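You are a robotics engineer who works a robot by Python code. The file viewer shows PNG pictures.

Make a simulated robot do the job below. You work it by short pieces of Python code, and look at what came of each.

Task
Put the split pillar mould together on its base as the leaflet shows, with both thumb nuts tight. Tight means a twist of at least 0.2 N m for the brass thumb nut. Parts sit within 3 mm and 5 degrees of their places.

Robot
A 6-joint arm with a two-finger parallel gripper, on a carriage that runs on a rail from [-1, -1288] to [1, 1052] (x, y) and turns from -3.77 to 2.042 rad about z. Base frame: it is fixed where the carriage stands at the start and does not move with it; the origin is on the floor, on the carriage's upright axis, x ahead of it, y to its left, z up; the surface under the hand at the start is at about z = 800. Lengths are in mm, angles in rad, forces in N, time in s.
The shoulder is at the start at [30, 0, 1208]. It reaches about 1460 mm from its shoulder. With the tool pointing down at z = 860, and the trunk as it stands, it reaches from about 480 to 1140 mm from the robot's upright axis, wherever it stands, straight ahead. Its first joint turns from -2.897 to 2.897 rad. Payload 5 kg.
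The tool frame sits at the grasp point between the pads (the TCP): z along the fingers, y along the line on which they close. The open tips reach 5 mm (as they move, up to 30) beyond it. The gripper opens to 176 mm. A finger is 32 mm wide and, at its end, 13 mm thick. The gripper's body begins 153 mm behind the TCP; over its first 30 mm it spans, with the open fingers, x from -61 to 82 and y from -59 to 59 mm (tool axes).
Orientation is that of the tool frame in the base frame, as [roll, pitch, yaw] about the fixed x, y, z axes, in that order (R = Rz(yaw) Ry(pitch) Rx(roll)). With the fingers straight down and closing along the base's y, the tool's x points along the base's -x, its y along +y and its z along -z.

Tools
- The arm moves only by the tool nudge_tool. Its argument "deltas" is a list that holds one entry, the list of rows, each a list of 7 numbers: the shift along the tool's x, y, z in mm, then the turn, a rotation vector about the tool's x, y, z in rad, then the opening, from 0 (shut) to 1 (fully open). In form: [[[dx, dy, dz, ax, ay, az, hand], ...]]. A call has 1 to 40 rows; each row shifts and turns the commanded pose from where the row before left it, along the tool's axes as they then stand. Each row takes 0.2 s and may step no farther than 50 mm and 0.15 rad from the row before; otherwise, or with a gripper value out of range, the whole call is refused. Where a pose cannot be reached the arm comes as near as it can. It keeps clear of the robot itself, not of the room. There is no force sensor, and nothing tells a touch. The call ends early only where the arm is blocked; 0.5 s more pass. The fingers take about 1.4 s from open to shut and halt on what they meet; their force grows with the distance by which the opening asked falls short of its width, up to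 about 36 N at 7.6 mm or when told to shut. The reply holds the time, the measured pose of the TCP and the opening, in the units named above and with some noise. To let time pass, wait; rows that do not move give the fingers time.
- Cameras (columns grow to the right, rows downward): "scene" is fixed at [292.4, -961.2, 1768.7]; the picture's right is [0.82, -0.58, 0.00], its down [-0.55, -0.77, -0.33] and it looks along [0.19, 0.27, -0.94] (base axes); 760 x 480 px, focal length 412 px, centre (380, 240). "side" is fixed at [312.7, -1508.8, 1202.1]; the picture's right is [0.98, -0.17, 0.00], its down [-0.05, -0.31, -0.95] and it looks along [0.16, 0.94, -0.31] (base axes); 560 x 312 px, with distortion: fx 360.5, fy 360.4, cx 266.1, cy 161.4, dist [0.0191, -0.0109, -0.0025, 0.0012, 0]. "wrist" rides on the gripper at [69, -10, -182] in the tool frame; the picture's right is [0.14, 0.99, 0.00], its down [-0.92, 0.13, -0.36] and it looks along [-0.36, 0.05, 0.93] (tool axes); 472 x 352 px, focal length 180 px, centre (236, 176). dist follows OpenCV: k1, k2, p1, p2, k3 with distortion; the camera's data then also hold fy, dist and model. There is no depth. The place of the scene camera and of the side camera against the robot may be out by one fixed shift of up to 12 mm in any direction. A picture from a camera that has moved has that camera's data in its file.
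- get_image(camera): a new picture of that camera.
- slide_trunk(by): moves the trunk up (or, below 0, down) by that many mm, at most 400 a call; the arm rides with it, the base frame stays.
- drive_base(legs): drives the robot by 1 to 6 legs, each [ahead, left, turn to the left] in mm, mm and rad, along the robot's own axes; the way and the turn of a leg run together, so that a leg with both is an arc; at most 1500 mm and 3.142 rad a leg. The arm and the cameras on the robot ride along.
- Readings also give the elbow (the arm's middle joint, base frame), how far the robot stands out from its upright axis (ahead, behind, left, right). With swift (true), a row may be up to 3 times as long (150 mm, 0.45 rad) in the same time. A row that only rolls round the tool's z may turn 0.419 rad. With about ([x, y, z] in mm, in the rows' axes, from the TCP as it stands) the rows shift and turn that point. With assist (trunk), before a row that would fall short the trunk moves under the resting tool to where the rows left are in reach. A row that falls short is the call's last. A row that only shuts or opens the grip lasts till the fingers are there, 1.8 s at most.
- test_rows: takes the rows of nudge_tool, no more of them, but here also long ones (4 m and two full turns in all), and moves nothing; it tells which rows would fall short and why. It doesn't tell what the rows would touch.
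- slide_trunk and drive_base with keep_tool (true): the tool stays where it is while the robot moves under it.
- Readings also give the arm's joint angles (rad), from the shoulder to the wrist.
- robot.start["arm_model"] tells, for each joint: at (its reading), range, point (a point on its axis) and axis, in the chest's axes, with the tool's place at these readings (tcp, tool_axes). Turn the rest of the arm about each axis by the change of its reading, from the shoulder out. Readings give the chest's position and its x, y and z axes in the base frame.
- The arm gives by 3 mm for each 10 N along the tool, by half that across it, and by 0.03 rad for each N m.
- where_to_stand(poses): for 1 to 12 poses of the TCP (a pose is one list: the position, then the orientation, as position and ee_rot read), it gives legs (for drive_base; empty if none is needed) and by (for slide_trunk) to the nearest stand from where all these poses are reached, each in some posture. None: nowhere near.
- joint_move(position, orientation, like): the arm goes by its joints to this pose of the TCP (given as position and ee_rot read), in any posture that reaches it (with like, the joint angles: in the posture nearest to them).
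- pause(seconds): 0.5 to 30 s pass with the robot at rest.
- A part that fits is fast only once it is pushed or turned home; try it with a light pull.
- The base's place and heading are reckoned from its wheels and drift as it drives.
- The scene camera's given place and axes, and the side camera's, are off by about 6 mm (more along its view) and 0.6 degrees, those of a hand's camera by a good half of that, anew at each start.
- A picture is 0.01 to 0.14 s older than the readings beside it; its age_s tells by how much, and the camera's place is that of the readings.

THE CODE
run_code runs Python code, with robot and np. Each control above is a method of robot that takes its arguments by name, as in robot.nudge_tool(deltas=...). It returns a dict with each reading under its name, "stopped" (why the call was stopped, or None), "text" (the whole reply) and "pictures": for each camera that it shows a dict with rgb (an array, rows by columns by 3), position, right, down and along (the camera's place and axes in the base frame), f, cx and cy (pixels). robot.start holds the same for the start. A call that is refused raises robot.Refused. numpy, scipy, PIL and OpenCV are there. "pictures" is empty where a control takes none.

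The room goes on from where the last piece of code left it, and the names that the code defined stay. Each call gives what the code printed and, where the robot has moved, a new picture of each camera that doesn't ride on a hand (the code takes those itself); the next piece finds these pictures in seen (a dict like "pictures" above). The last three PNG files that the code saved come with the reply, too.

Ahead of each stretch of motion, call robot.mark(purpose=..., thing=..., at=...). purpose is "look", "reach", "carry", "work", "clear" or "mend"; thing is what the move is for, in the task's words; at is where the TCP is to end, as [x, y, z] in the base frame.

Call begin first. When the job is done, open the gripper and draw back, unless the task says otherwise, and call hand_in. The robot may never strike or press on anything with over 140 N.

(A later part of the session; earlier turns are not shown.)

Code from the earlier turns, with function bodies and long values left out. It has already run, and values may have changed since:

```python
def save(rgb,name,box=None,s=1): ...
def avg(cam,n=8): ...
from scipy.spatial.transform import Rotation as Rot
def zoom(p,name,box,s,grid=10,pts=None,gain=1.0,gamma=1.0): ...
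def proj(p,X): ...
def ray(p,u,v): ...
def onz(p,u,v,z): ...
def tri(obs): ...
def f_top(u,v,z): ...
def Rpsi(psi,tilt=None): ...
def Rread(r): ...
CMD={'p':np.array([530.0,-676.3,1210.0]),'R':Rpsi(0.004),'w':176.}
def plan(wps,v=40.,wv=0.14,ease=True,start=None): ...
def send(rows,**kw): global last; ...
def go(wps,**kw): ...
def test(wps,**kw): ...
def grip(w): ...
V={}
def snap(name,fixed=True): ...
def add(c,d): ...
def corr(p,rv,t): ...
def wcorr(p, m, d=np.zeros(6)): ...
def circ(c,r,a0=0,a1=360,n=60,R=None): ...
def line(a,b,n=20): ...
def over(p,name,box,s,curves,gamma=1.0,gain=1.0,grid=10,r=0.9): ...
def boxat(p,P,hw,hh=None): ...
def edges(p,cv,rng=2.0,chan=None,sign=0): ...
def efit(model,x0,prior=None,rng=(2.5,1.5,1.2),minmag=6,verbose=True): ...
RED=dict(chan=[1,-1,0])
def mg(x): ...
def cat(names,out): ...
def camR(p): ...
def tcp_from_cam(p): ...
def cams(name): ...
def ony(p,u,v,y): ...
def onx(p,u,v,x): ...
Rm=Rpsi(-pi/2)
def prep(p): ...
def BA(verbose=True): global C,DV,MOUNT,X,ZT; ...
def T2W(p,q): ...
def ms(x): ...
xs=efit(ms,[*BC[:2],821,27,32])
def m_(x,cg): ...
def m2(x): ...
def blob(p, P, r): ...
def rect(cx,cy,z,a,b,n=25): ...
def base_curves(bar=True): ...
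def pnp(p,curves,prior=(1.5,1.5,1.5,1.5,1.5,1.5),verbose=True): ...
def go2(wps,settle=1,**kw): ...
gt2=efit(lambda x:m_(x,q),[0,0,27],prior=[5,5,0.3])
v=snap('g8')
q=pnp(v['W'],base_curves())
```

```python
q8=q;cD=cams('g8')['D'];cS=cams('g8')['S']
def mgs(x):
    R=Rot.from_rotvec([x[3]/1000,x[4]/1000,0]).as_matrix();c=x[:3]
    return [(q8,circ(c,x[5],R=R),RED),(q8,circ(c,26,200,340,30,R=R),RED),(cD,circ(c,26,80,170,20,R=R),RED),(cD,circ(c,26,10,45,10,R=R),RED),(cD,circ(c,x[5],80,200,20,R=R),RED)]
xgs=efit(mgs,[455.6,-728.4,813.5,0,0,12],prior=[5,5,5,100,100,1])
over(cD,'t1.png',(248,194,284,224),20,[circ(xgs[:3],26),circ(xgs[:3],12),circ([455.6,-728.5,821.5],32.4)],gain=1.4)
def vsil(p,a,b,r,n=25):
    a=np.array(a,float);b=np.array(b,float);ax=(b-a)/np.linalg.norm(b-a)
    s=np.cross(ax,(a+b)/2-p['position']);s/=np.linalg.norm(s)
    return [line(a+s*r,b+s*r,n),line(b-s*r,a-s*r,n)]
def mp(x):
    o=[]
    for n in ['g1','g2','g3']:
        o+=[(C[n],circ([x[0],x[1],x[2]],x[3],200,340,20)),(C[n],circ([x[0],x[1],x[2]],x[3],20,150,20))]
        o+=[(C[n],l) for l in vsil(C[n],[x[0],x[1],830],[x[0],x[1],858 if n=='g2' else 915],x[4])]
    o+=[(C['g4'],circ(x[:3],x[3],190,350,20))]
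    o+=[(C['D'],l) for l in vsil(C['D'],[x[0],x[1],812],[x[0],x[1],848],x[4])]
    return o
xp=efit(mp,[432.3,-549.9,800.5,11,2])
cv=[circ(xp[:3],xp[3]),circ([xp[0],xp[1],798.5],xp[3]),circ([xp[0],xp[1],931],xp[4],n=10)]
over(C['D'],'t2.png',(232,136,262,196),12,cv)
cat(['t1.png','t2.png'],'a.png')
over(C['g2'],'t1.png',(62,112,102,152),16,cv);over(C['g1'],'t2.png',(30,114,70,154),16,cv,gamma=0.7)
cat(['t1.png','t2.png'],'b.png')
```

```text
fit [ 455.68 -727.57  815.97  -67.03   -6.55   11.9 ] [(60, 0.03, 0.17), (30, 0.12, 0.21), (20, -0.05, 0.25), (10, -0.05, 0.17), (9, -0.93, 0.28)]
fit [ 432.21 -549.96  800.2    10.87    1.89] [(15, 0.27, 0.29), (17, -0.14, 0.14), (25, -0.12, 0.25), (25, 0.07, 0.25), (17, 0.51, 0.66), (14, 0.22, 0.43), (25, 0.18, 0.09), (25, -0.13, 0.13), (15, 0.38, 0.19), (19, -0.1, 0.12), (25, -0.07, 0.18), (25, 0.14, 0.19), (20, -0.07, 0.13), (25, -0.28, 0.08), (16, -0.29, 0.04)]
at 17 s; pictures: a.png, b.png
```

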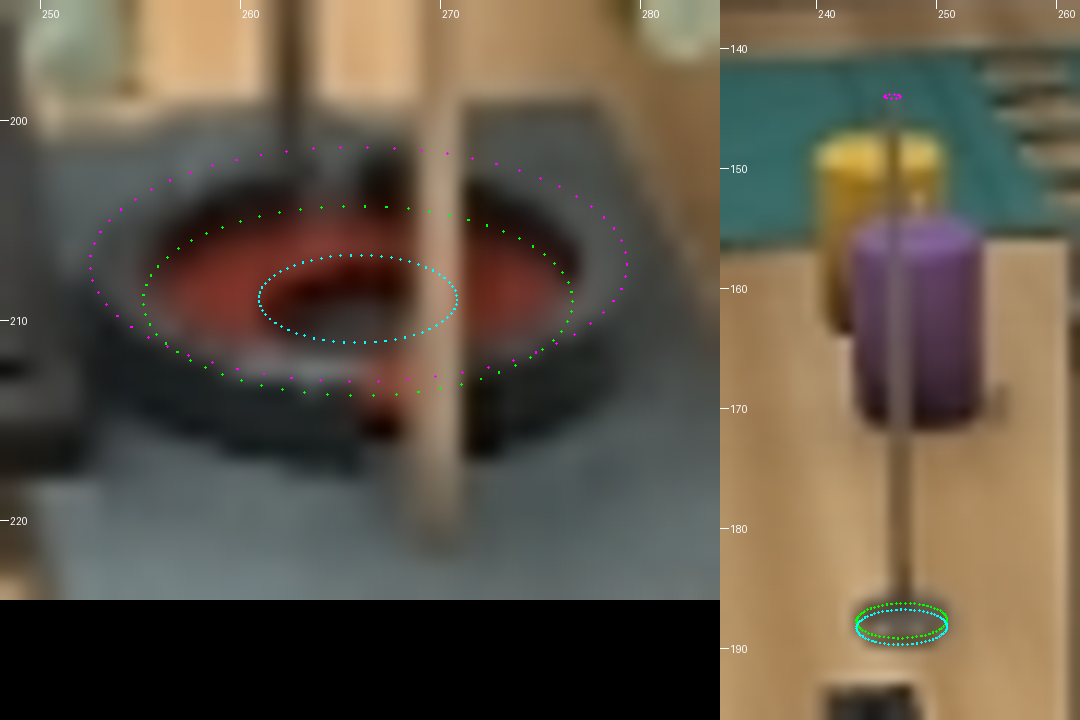

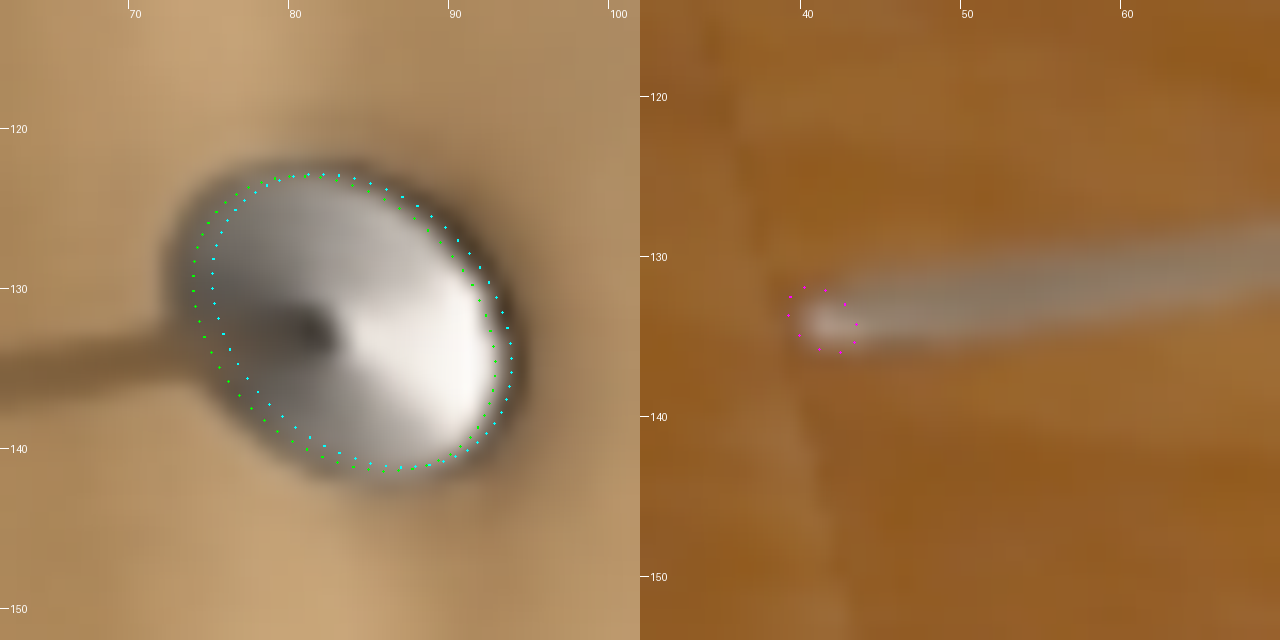

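```python
im=cD['rgb'].astype(int)
for u in [263,264,266,267]:
    print(u,[(v_,tuple(int(a) for a in im[v_,u])) for v_ in range(202,219)])
for nm,u,v_,y in [('far edge',264,204.6,-702.5),('hole far top',265,207.2,-716.5),('hole far bottom',265,209,-716.5),('near top',267.5,214.5,-754.5),('near bottom',267.5,216.2,-754.5),('seat near top',262,213.3,-760.5),('seat near bottom',262,217.3,-760.5)]:
    print(nm,ony(cD,u,v_,y))
```

```text
263 [(202, (39, 38, 37)), (203, (45, 40, 38)), (204, (53, 35, 32)), (205, (73, 37, 32)), (206, (89, 43, 36)), (207, (72, 29, 23)), (208, (32, 4, 0)), (209, (32, 18, 15)), (210, (34, 26, 25)), (211, (52, 49, 48)), (212, (80, 82, 82)), (213, (45, 49, 49)), (214, (23, 28, 27)), (215, (22, 26, 26)), (216, (18, 22, 22)), (217, (34, 39, 40)), (218, (65, 72, 72))]
264 [(202, (56, 57, 56)), (203, (49, 44, 42)), (204, (57, 38, 34)), (205, (76, 40, 34)), (206, (88, 42, 36)), (207, (60, 22, 16)), (208, (32, 8, 5)), (209, (35, 24, 22)), (210, (39, 36, 34)), (211, (49, 47, 46)), (212, (78, 78, 78)), (213, (36, 38, 37)), (214, (24, 26, 25)), (215, (25, 27, 26)), (216, (19, 23, 23)), (217, (33, 38, 38)), (218, (62, 68, 69))]
266 [(202, (24, 23, 20)), (203, (20, 13, 10)), (204, (35, 16, 11)), (205, (62, 28, 21)), (206, (73, 33, 26)), (207, (45, 13, 7)), (208, (31, 11, 7)), (209, (41, 32, 30)), (210, (48, 41, 38)), (211, (56, 41, 37)), (212, (85, 59, 54)), (213, (73, 46, 40)), (214, (43, 24, 20)), (215, (16, 8, 6)), (216, (37, 37, 36)), (217, (39, 42, 42)), (218, (52, 57, 57))]
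267 [(202, (24, 20, 15)), (203, (21, 12, 7)), (204, (30, 11, 5)), (205, (54, 23, 16)), (206, (65, 30, 22)), (207, (42, 12, 5)), (208, (28, 9, 2)), (209, (39, 28, 22)), (210, (51, 40, 34)), (211, (64, 42, 34)), (212, (86, 50, 40)), (213, (86, 48, 38)), (214, (52, 25, 16)), (215, (20, 7, 1)), (216, (45, 41, 37)), (217, (50, 50, 47)), (218, (53, 54, 52))]
far edge [ 455.34 -702.5   815.78]
hole far top [ 455.42 -716.5   815.29]
hole far bottom [ 455.41 -716.5   810.41]
near top [ 454.75 -754.5   814.44]
near bottom [ 454.76 -754.5   809.99]
seat near top [ 440.65 -760.5   821.76]
seat near bottom [ 440.61 -760.5   811.41]
at 17 s; pictures: none, as the robot has not moved
```

```python
robot.mark(purpose='reach',thing='wick pin',at=[432.2,-553,924])
wps=[([454.7,-722,960],Rm,50),([450,-690,990],Rm,44),([436,-590,995],Rm,32),([432.2,-556,972],Rm,26),([432.2,-553,926],Rm,22,20)]
test(wps)
r=go2(wps,v=38)
v=snap('p1');prep(v['W']);c=cams('p1')
save(c['W']['rgb'],'a.png',None,3)
cv=[circ(xp[:3],11.5),circ([xp[0],xp[1],930],2,n=10)]
over(c['W'],'b.png',(195,110,285,215),11,cv,gamma=0.7)
over(c['D'],'c.png',(222,110,272,196),12,cv)
```

```text
every row is in reach
t 19.6 stopped None pos [431.6, -553.4, 924.5] cmd [ 432.2 -553.   926. ] err [-0.6 -0.4 -1.5] rot err mrad [-4.    1.59  3.2 ] w 23.0 q7 0.922
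at 20 s; pictures: scene, side, a.png, b.png, c.png
```

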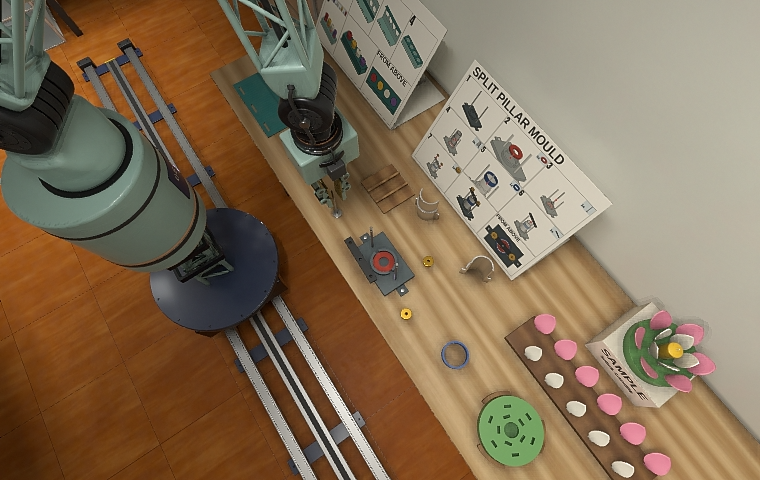

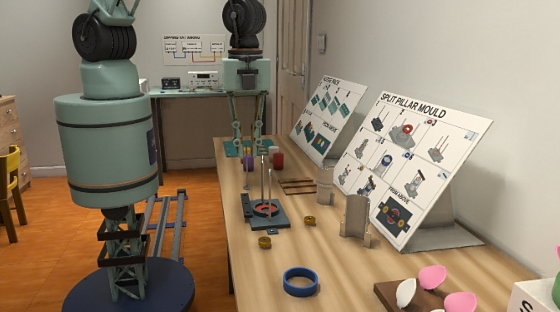

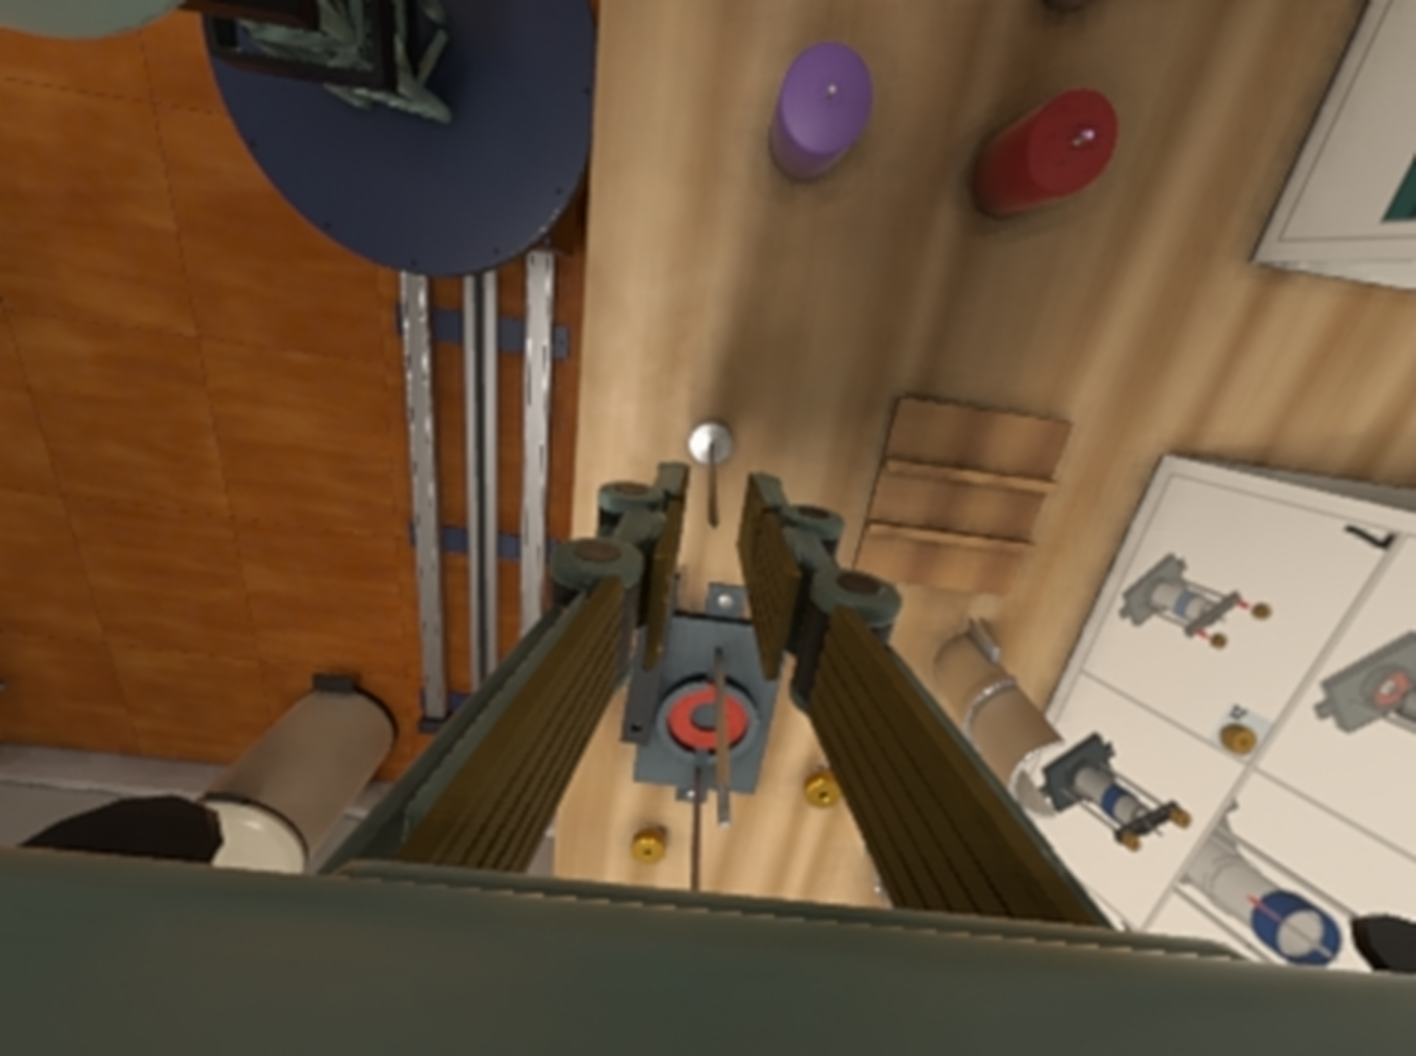

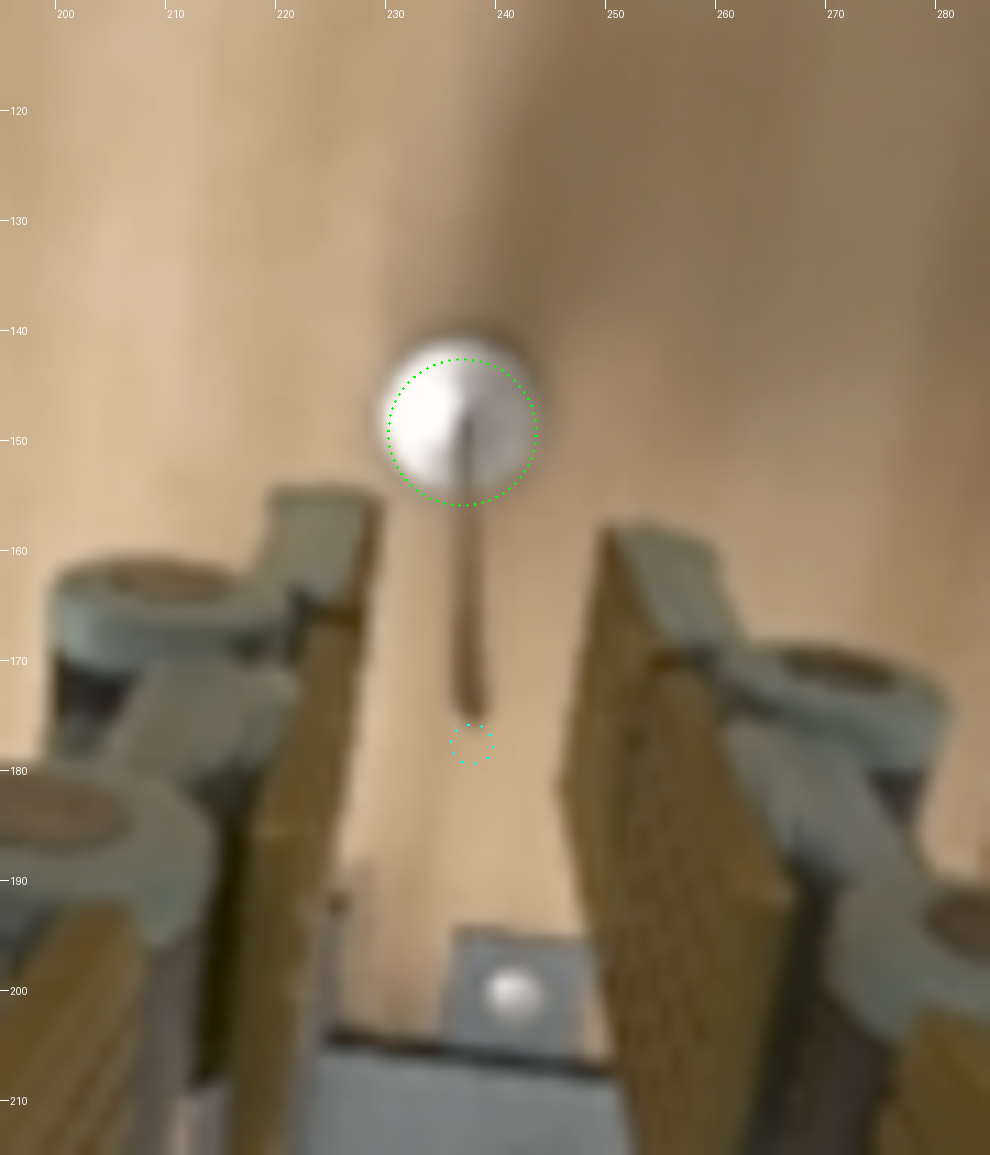

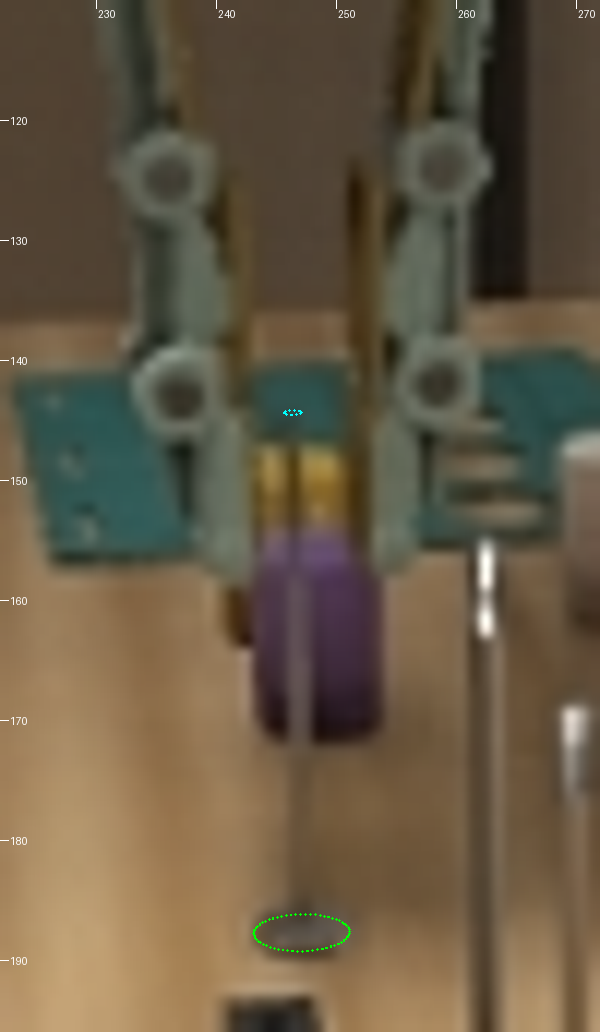

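```python
q=c['W']
def W2T(p,P): return (np.atleast_2d(P)-p['tcp'])@p['R']
def ontz(p,u,v,z):
    d=p['R'].T@ray(p,u,v);o=W2T(p,p['position'])[0]; return o+d*(z-o[2])/d[2]
def ontx(p,u,v,x):
    d=p['R'].T@ray(p,u,v);o=W2T(p,p['position'])[0]; return o+d*(x-o[0])/d[0]
for nm,uv in [('L near',(229.7,155.5)),('R near',(249.5,157.8)),('R far',(245.6,181.5))]: print(nm,ontz(q,*uv,28))
x=efit(lambda x:[(q,l) for l in vsil(q,[x[0],-549,850],[x[0],-549,920],x[1])],[432.2,1.9])
print(W2T(q,[x[0],-549,897]),q['tcp'])
cD=c['D']
for nm,uv in [('L tip',(242.3,158.5)),('R tip',(252.9,158))]: print(nm,ony(cD,*uv,-569))
pads=[T2W(q,line([16,s*11.5,28],[-16,s*11.5,28])) for s in (-1,1)]+[T2W(q,line([16,s*11.5,28],[16,s*11.5,-60])) for s in (-1,1)]+[T2W(q,line([4.5,0,28],[4.5,0,-6]))]
over(q,'a.png',(215,135,265,200),18,pads,gamma=0.7)
```

```text
L near [ 15.17 -12.12  28.  ]
R near [15.59 11.33 28.  ]
R far [-14.97  11.53  28.  ]
fit [432.07   1.79] [(25, -0.03, 0.22), (25, 0.01, 0.09)]
[[ 2.34 -0.94 29.14]] [ 433.02 -551.28  926.14]
L tip [ 417.93 -569.    895.72]
R tip [ 447.3  -569.    895.54]
at 20 s; pictures: a.png
```

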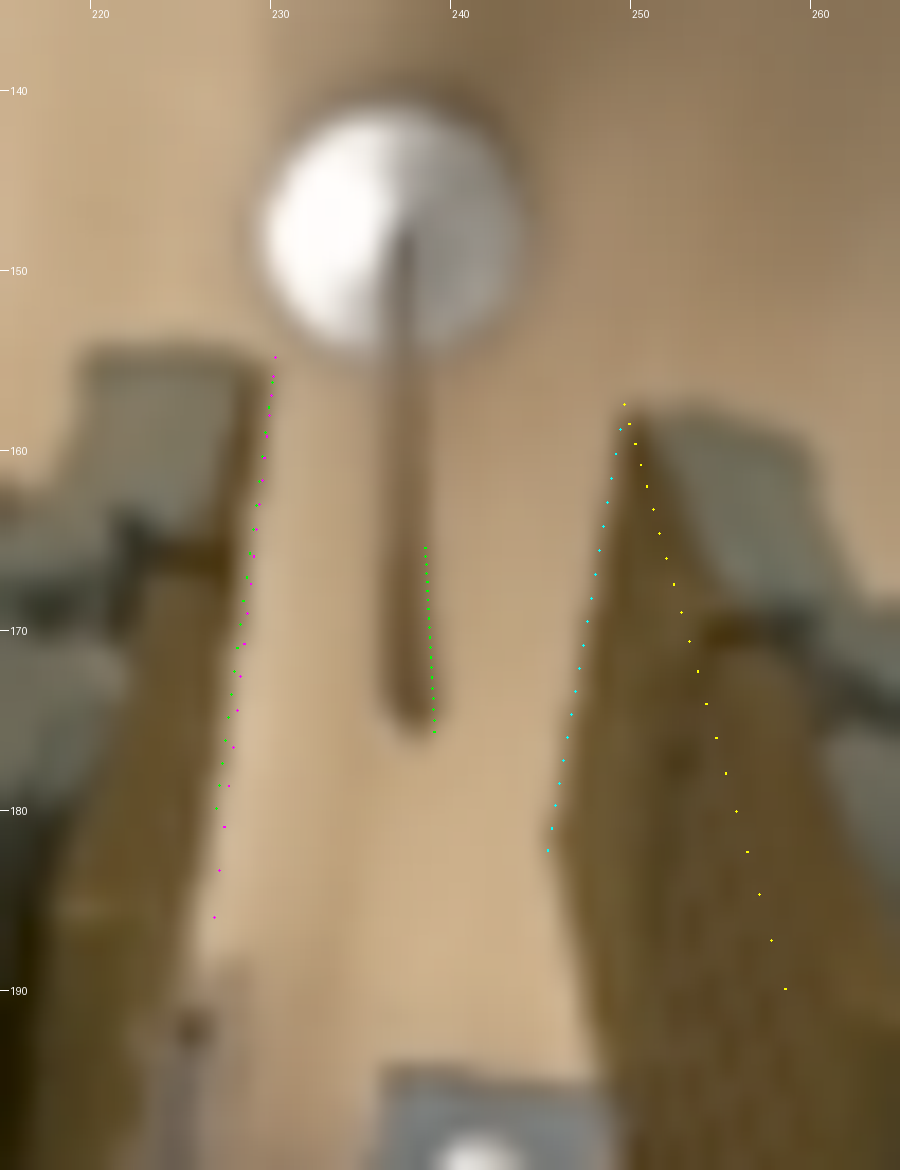

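```python
robot.mark(purpose='reach',thing='wick pin',at=[432,-553,924])
send(plan([([431.7,-553,925],Rm,14)])+[[0,0,0,0,0,0,9/176],[0,0,0,0,0,0,5/176],[0,0,0,0,0,0,0]])
print(last['text'])
robot.mark(purpose='carry',thing='wick pin',at=[455.7,-732,975])
r=go2([([431.7,-553,975],Rm,0,25)])
v=snap('p2');prep(v['W']);c=cams('p2')
zoom(c['W'],'a.png',(195,110,285,215),11,gamma=0.7)
zoom(c['D'],'b.png',(222,100,272,196),12)
```

```text
t 21.8 stopped None pos [431.4, -555.2, 923.2] cmd [ 431.7 -553.   925. ] err [-0.3 -2.2 -1.8] rot err mrad [-4.   -0.41  3.2 ] w 3.2 q7 0.918
clock: 21.8
position: [431.4, -555.2, 923.2]
ee_rot: [-3.142, 0.004, 1.574]
width: 3.2
joint angles: [0.668, 0.602, 0.0, 2.409, -0.014, 0.127, 0.918]
elbow: [349.3, -485.4, 1719.8]
joints allow a turn about the tool's z of: [2.094, -4.014]
trunk travel left (down, up): [-175.0, 175.0]
robot x, y, heading: [0.9, -232.6, 0.004]
stands out: [497.0, 247.0, 1520.0, 1281.0]
chest position: [-2.2, -236.6, 1207.2]
chest axes: [[1.0, 0.004, 0.0], [-0.004, 1.0, 0.0], [0.0, 0.0, 1.0]]
t 23.0 stopped None pos [432.7, -554.3, 975.0] cmd [ 431.7 -553.   975. ] err [ 1.  -1.3 -0. ] rot err mrad [-4.    1.59  3.2 ] w 3.2 q7 0.911
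at 23 s; pictures: scene, side, a.png, b.png
```

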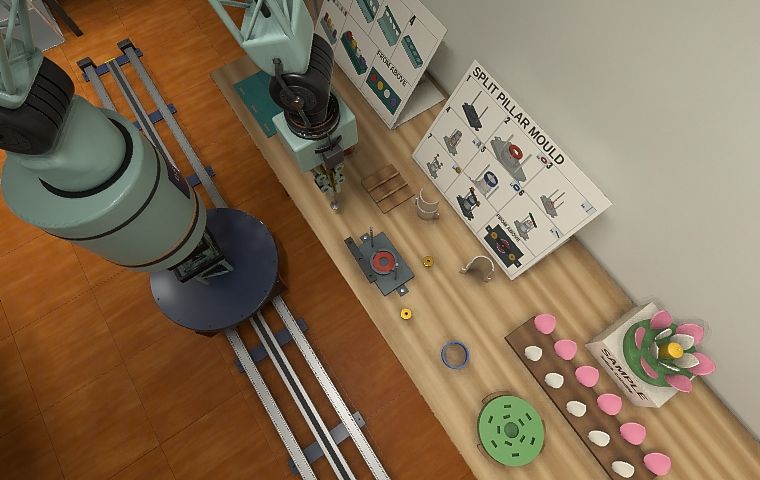

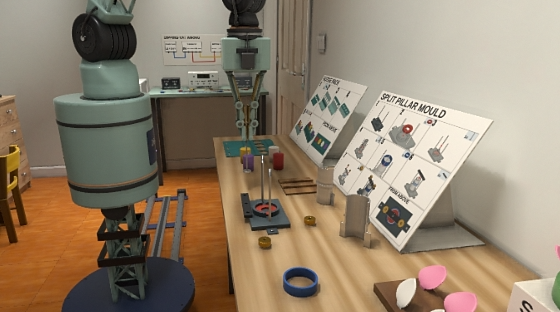

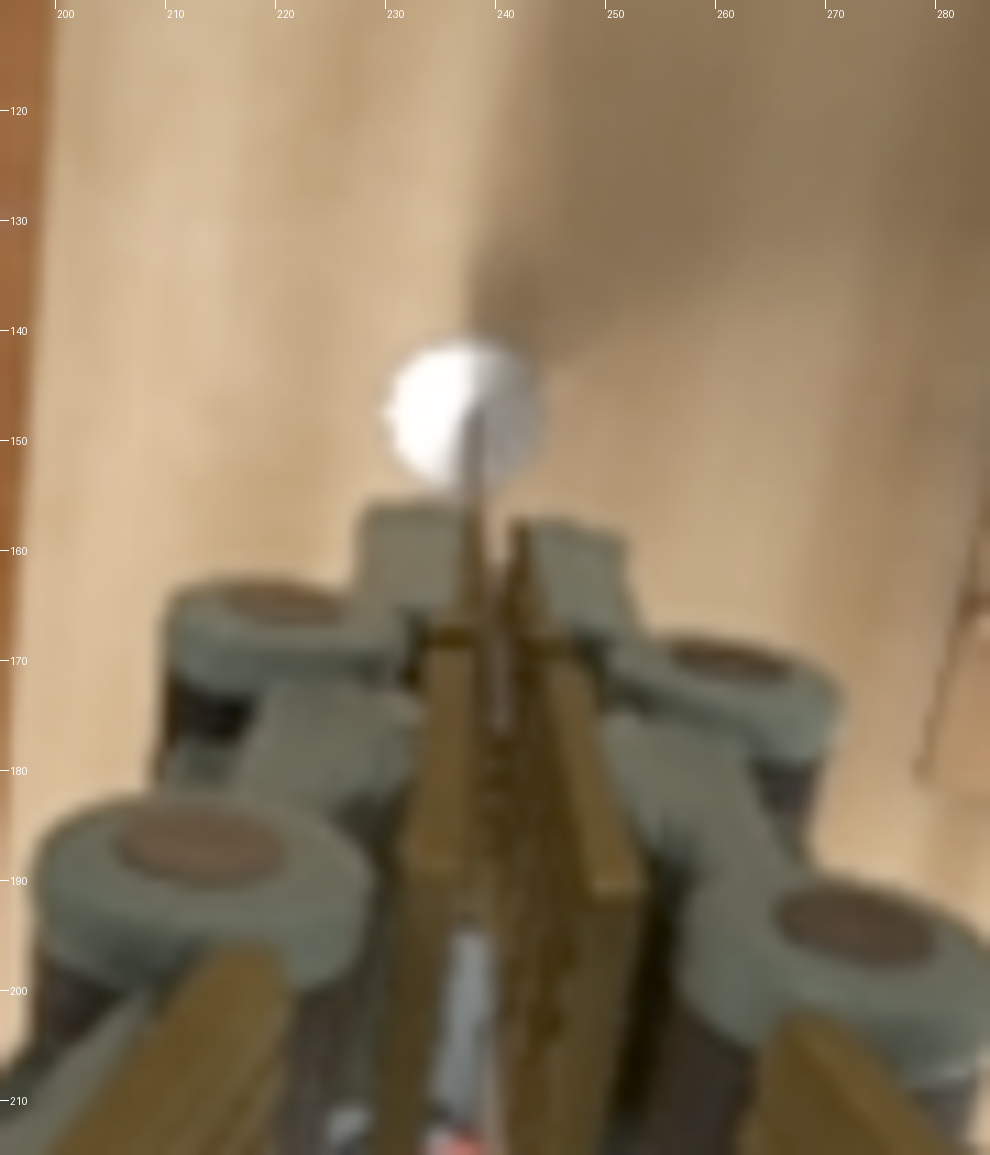

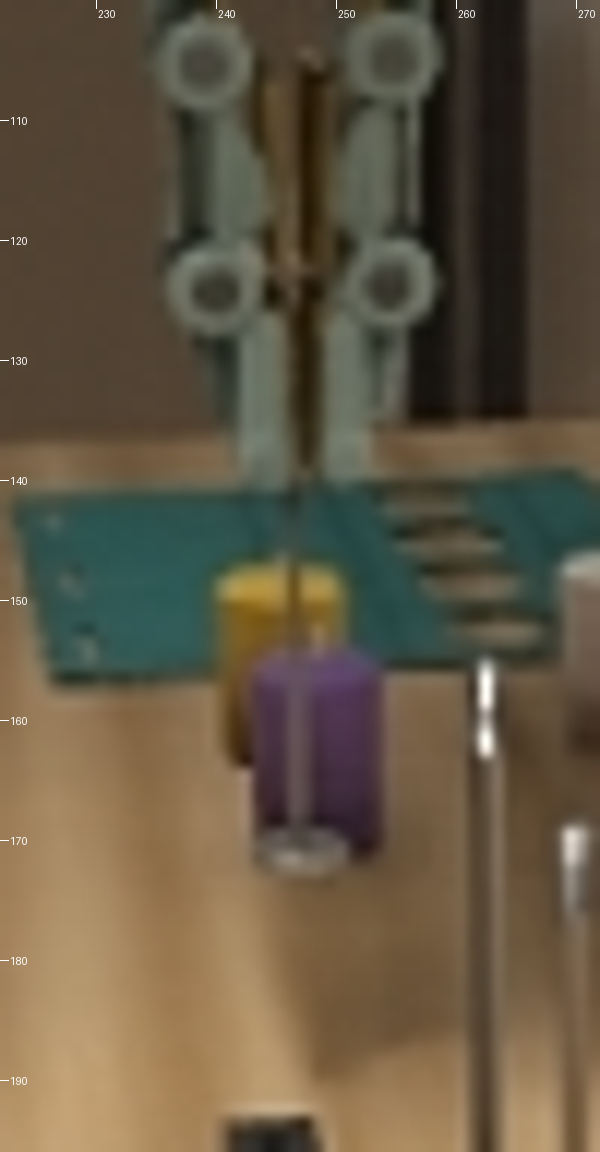

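```python
q=c['W']
ft=ontz(q,237.3,147.6,122.5);print('foot in tool',ft)
robot.mark(purpose='carry',thing='wick pin',at=[455.7,-732.5,945])
r=go2([([421,-630,982],Rm,0),([421,-700,982],Rm,0,32),([438,-727,978],Rm,0,22),([455.4,-731.5,968],Rm,0,18),([455.4,-731.5,945],Rm,0,12)],v=36)
v=snap('p3');prep(v['W']);c=cams('p3')
q=pnp(v['W'],base_curves()[:1]+base_curves()[3:])
over(q,'a.png',(200,100,280,180),13,[circ([455.6,-728.4,815],12.7),circ([455.6,-728.4,815],26)]+base_curves(),gamma=0.8)
over(c['D'],'b.png',(245,190,290,225),22,[circ([455.6,-728.4,815],12.7)],gain=1.3)
```

```text
foot in tool [  5.47  -0.91 122.5 ]
t 25.5 stopped None pos [455.2, -732.5, 945.0] cmd [ 455.4 -731.5  945. ] err [-0.2 -1.   0. ] rot err mrad [-4.   -0.41  3.2 ] w 3.2 q7 0.712
fit [-1.02  0.91  0.18 -0.43  0.24 -0.8 ] [(23, 0.11, 0.35), (22, 0.34, 0.65), (24, 0.04, 0.1), (24, 0.37, 0.15)]
tcp [ 455.99 -731.4   943.86] cmd [ 455.4 -731.5  945. ] tilt mrad [-2.98 -1.38  1.8 ]
at 25 s; pictures: scene, side, a.png, b.png
```

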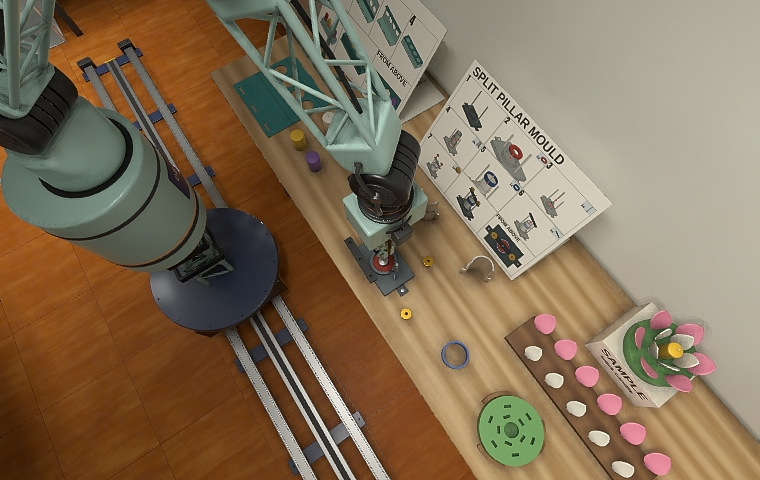

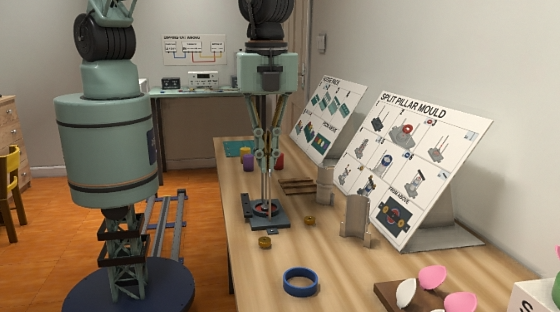

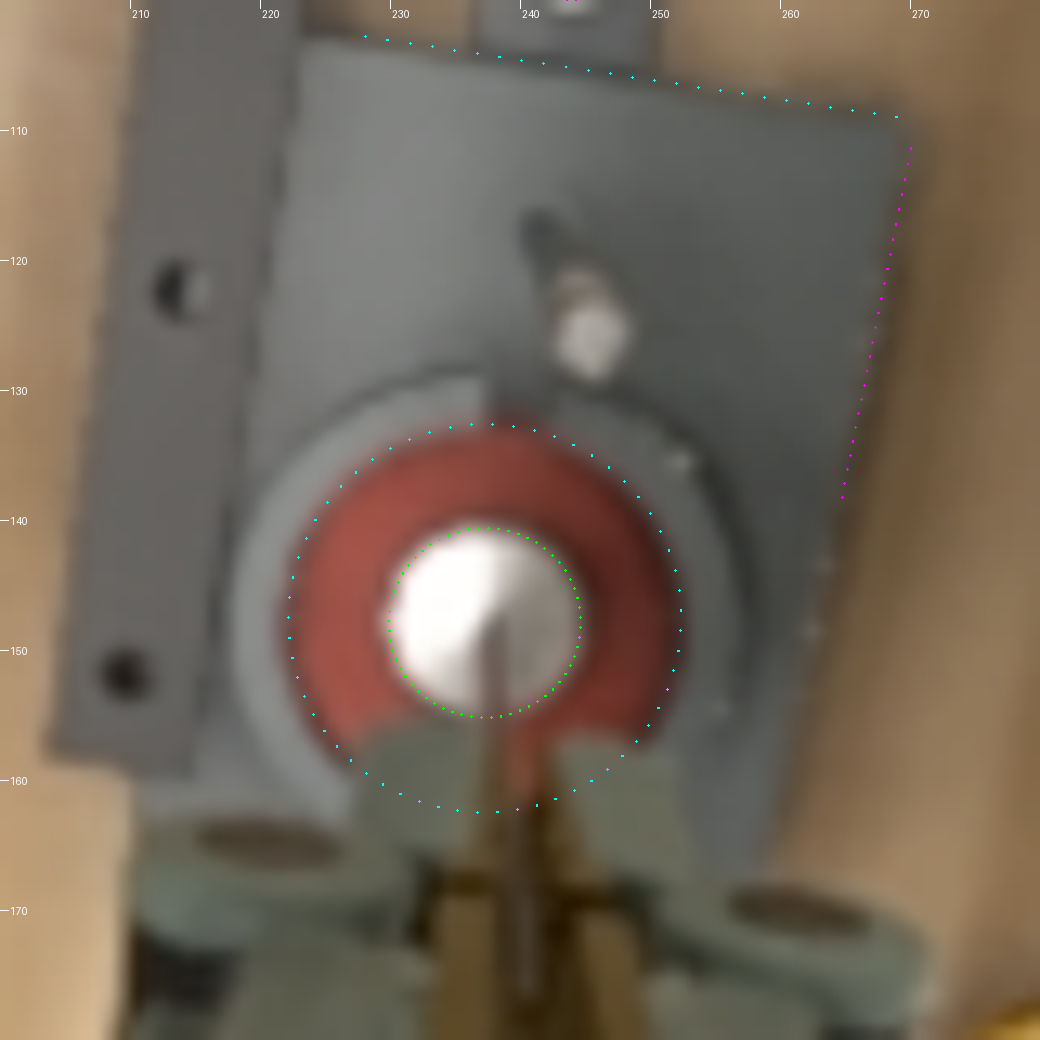

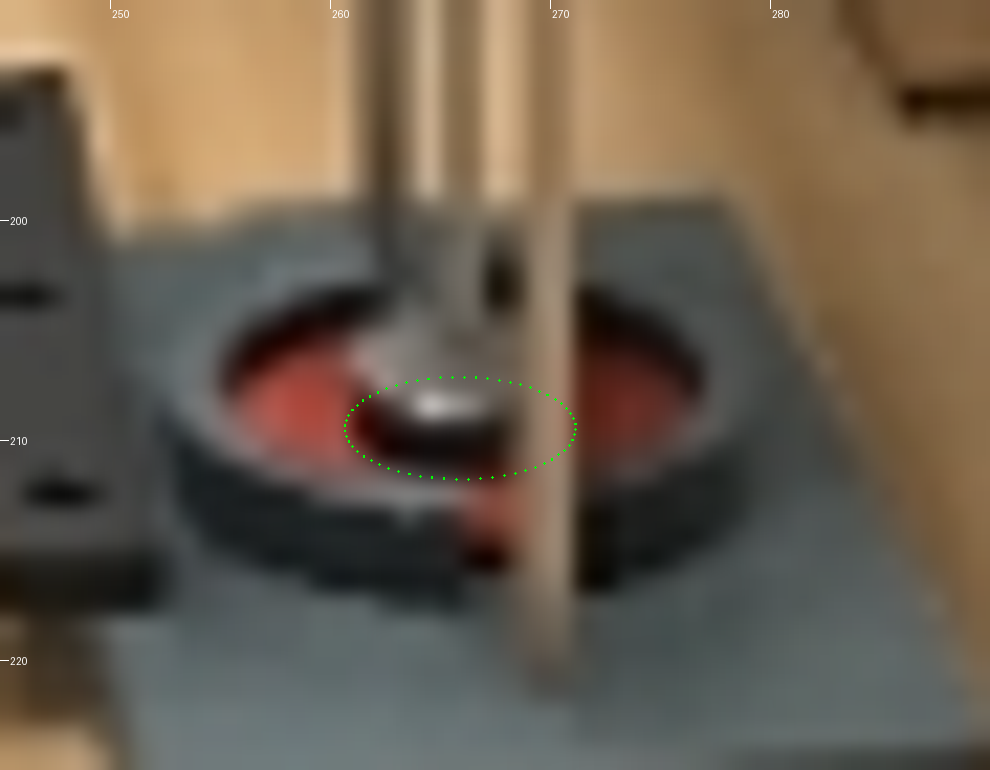

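```python
LOGI=lambda p:dict(p,rgb=(255*(p['rgb']/255.)**2.0))
xh=efit(lambda x:[(q8,circ([x[0],x[1],815],x[2]),RED)],[455.6,-728.4,12.3])
xf=efit(lambda x:[(q,circ([x[0],x[1],821.5],x[2],-60,240),dict(chan=[-0.6,1,0.6]))],[455.3,-727,12])
print(T2W(q,ft))
dx=xh[:2]-xf[:2];print('need',dx)
p=CMD['p']+np.r_[np.clip(dx,-3,3),0]
robot.mark(purpose='carry',thing='wick pin',at=[p[0],p[1],934.5])
r=go2([([p[0],p[1],942],Rm,0,3),([p[0],p[1],934.8],Rm,0,4)],ease=False)
v=snap('p4');prep(v['W']);c=cams('p4')
q=pnp(v['W'],base_curves()[:1]+base_curves()[3:])
print(T2W(q,ft))
over(q,'a.png',(200,100,280,180),13,[circ([*xh[:2],815],12.7)],gamma=0.8)
over(c['D'],'b.png',(245,190,290,225),22,[circ([*xh[:2],815],12.7)],gain=1.3)
```

```text
fit [ 455.71 -727.77   12.07] [(60, 0.0, 0.14)]
fit [ 455.64 -727.03   12.27] [(60, 0.0, 0.12)]
[[ 455.24 -726.29  821.34]]
need [ 0.07 -0.75]
t 26.3 stopped None pos [457.3, -733.6, 935.7] cmd [ 455.47 -732.25  934.8 ] err [ 1.83 -1.35  0.9 ] rot err mrad [-1.   -1.59  2.2 ] w 3.2 q7 0.712
fit [ 0.98 -0.61 -1.65  0.29  0.88 -0.47] [(24, 0.14, 0.32), (25, 0.26, 0.65), (24, 0.12, 0.09), (24, 0.38, 0.17)]
tcp [ 457.32 -732.57  935.32] cmd [ 455.47 -732.25  934.8 ] tilt mrad [-1.7  -1.1   1.78]
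[[ 456.54 -727.31  812.81]]
at 26 s; pictures: scene, side, a.png, b.png
```

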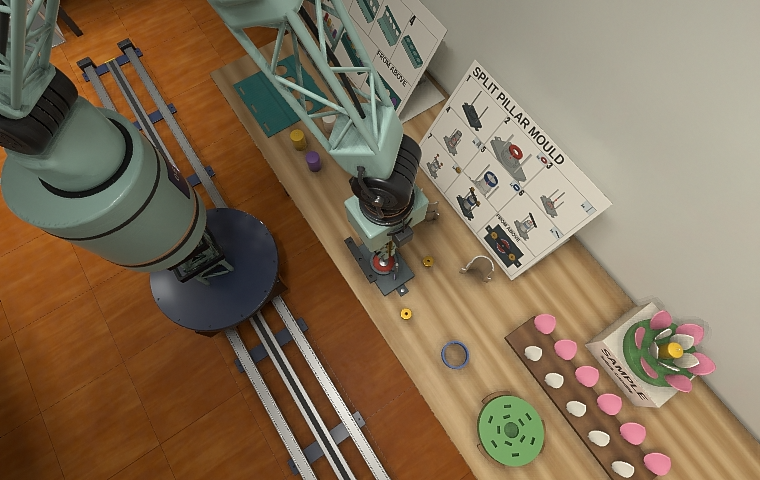

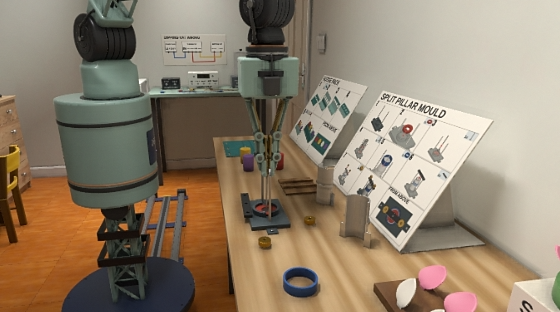

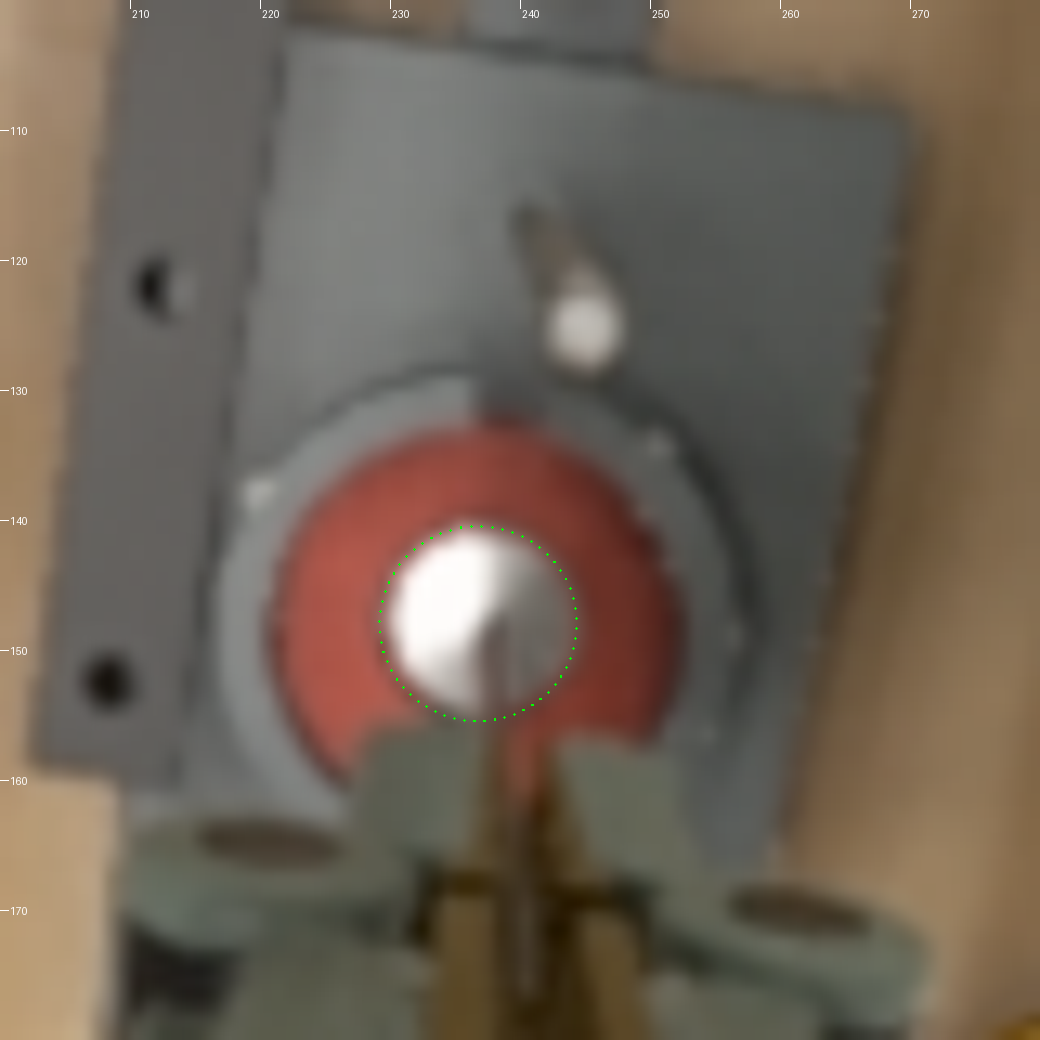

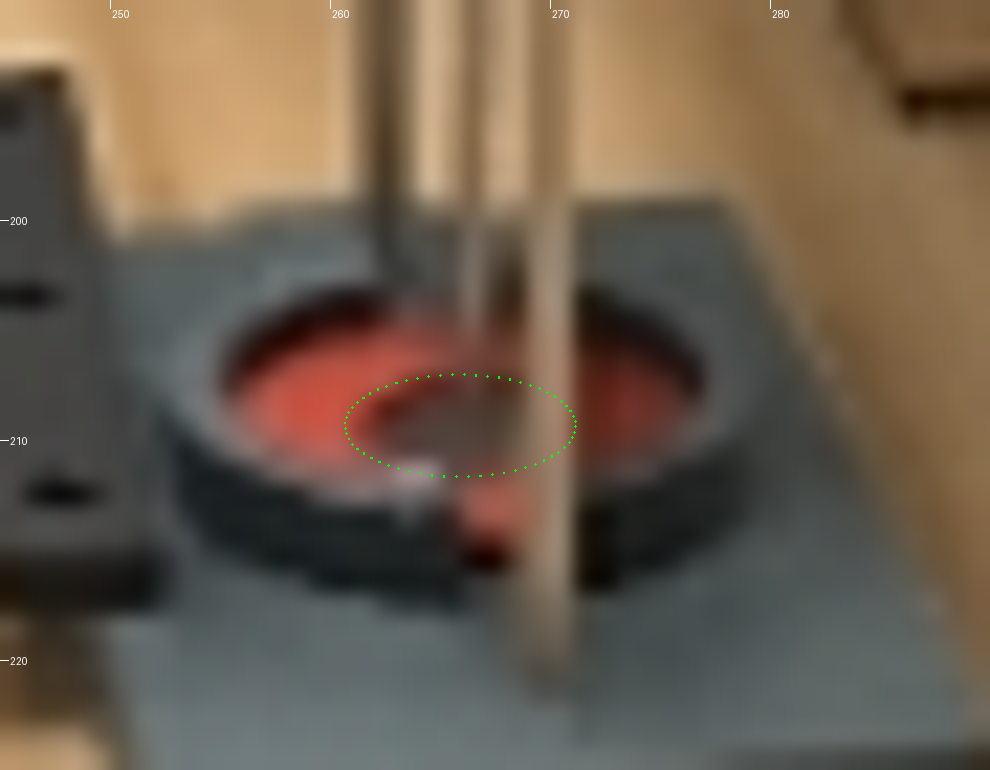

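```python
p=CMD['p']+[-1.0,-0.9,-1.3]
r=go2([(p,Rm,0,2)],ease=False)
v=snap('p5');prep(v['W']);c=cams('p5')
q=pnp(v['W'],base_curves()[:1]+base_curves()[3:])
print(T2W(q,ft))
xf=efit(lambda x:[(q,circ([x[0],x[1],813],x[2],-60,240),dict(chan=[-0.6,1,0.6]))],[455.3,-727,12])
xo=efit(lambda x:[(q,circ([x[0],x[1],822],x[2],-10,60)),(q,circ([x[0],x[1],822],x[2],110,200))],[455.6,-728.5,32.4])
over(q,'a.png',(200,100,280,180),13,[circ([*xf[:2],813],12),circ([*xo[:2],822],xo[2])],gamma=0.8)
```

```text
t 26.9 stopped None pos [454.1, -733.5, 935.6] cmd [ 454.47 -733.15  933.5 ] err [-0.37 -0.35  2.1 ] rot err mrad [-1.   -3.59  2.21] w 3.2 q7 0.7
fit [ 0.39  0.43 -9.55 -1.63  0.66  5.48] [(25, 0.04, 0.21), (23, 0.45, 0.53), (24, 0.01, 0.12), (20, 0.43, 0.44)]
tcp [ 454.65 -733.72  941.14] cmd [ 454.47 -733.15  933.5 ] tilt mrad [-1.19 -4.03 -8.62]
[[ 454.28 -728.39  818.63]]
fit [ 455.66 -729.48   12.18] [(60, 0.0, 0.12)]
fit [ 454.61 -730.28   33.42] [(52, 0.08, 0.31), (60, 0.0, 0.15)]
at 27 s; pictures: scene, side, a.png
```

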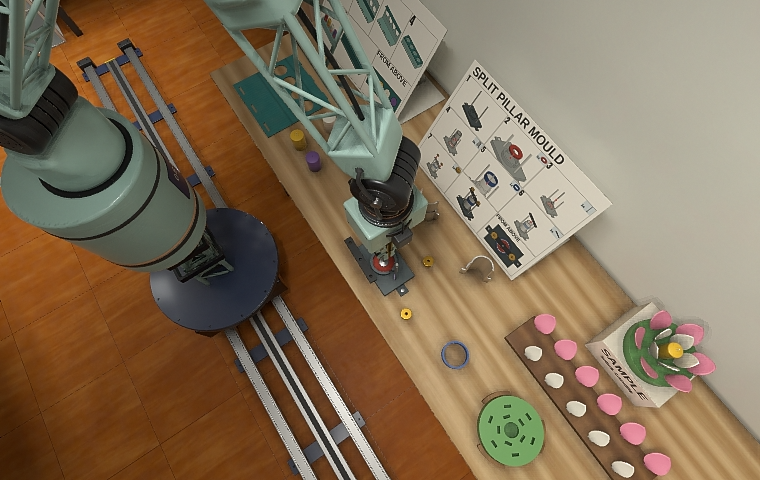

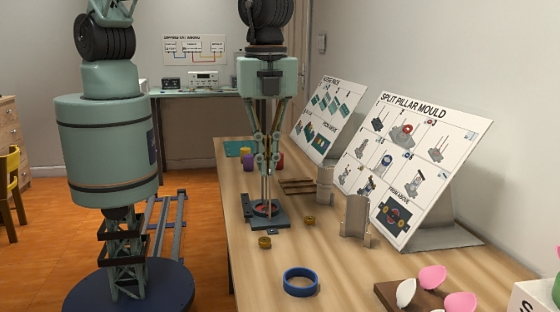

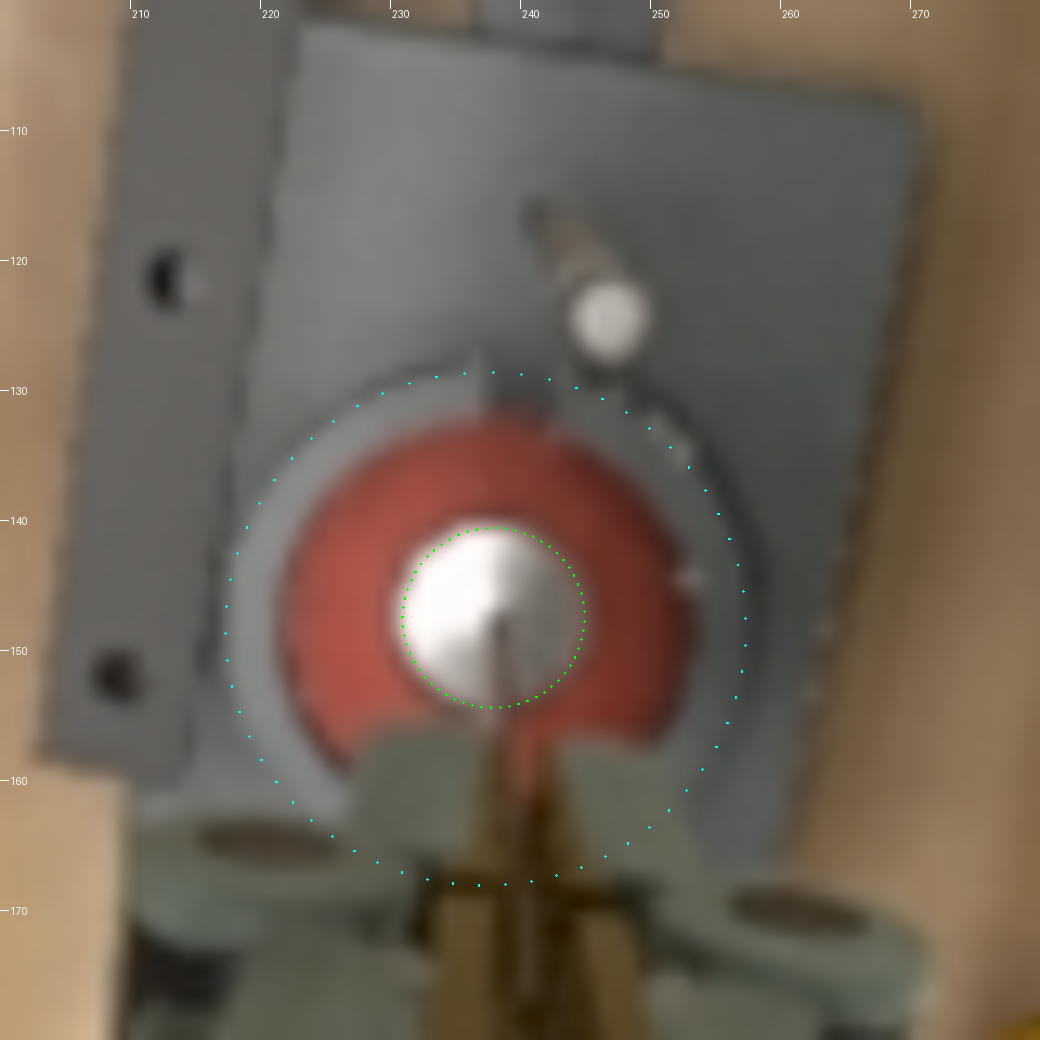

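```python
robot.mark(purpose='clear',thing='wick pin',at=[455,-733,990])
p=CMD['p']+[0.6,0,1.6]
go([(p,Rm,0,3)])
grip(20)
r=go2([(p+[0,0,55],Rm,30,25)])
v=snap('p6');prep(v['W']);c=cams('p6')
q=pnp(v['W'],base_curves()[:1]+base_curves()[3:])
save(q['rgb'],'a.png',None,3)
over(q,'b.png',(200,100,280,190),12,[circ([455.7,-728.4,813],12),circ([455.7,-728.4,822],32.4),circ([455.7,-728.4,940],2,n=12)],gamma=0.8)
over(c['D'],'c.png',(245,140,290,225),12,[circ([455.7,-728.4,815],12.7),circ([455.7,-728.4,940],2,n=12)],gain=1.3)
```

```text
t 27.1 stopped None pos [454.2, -733.5, 935.6] cmd [ 455.07 -733.15  935.1 ] err [-0.87 -0.35  0.5 ] rot err mrad [-1.   -1.59  2.2 ] w 3.2 q7 0.705
t 27.9 stopped None pos [455.3, -733.4, 933.9] cmd [ 455.07 -733.15  935.1 ] err [ 0.23 -0.25 -1.2 ] rot err mrad [-1.   -1.59  2.2 ] w 20.0 q7 0.707
t 29.1 stopped None pos [455.3, -733.2, 990.6] cmd [ 455.07 -733.15  990.1 ] err [ 0.23 -0.05  0.5 ] rot err mrad [-1.    4.59  1.2 ] w 29.9 q7 0.712
fit [-0.08  0.54  0.17 -0.09  1.58  0.77] [(25, 0.09, 0.47), (25, 0.34, 0.6), (24, -0.04, 0.1), (24, 0.17, 0.08)]
tcp [ 456.65 -734.02  990.58] cmd [ 455.07 -733.15  990.1 ] tilt mrad [-0.66  3.74  0.59]
at 29 s; pictures: scene, side, a.png, b.png, c.png
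```

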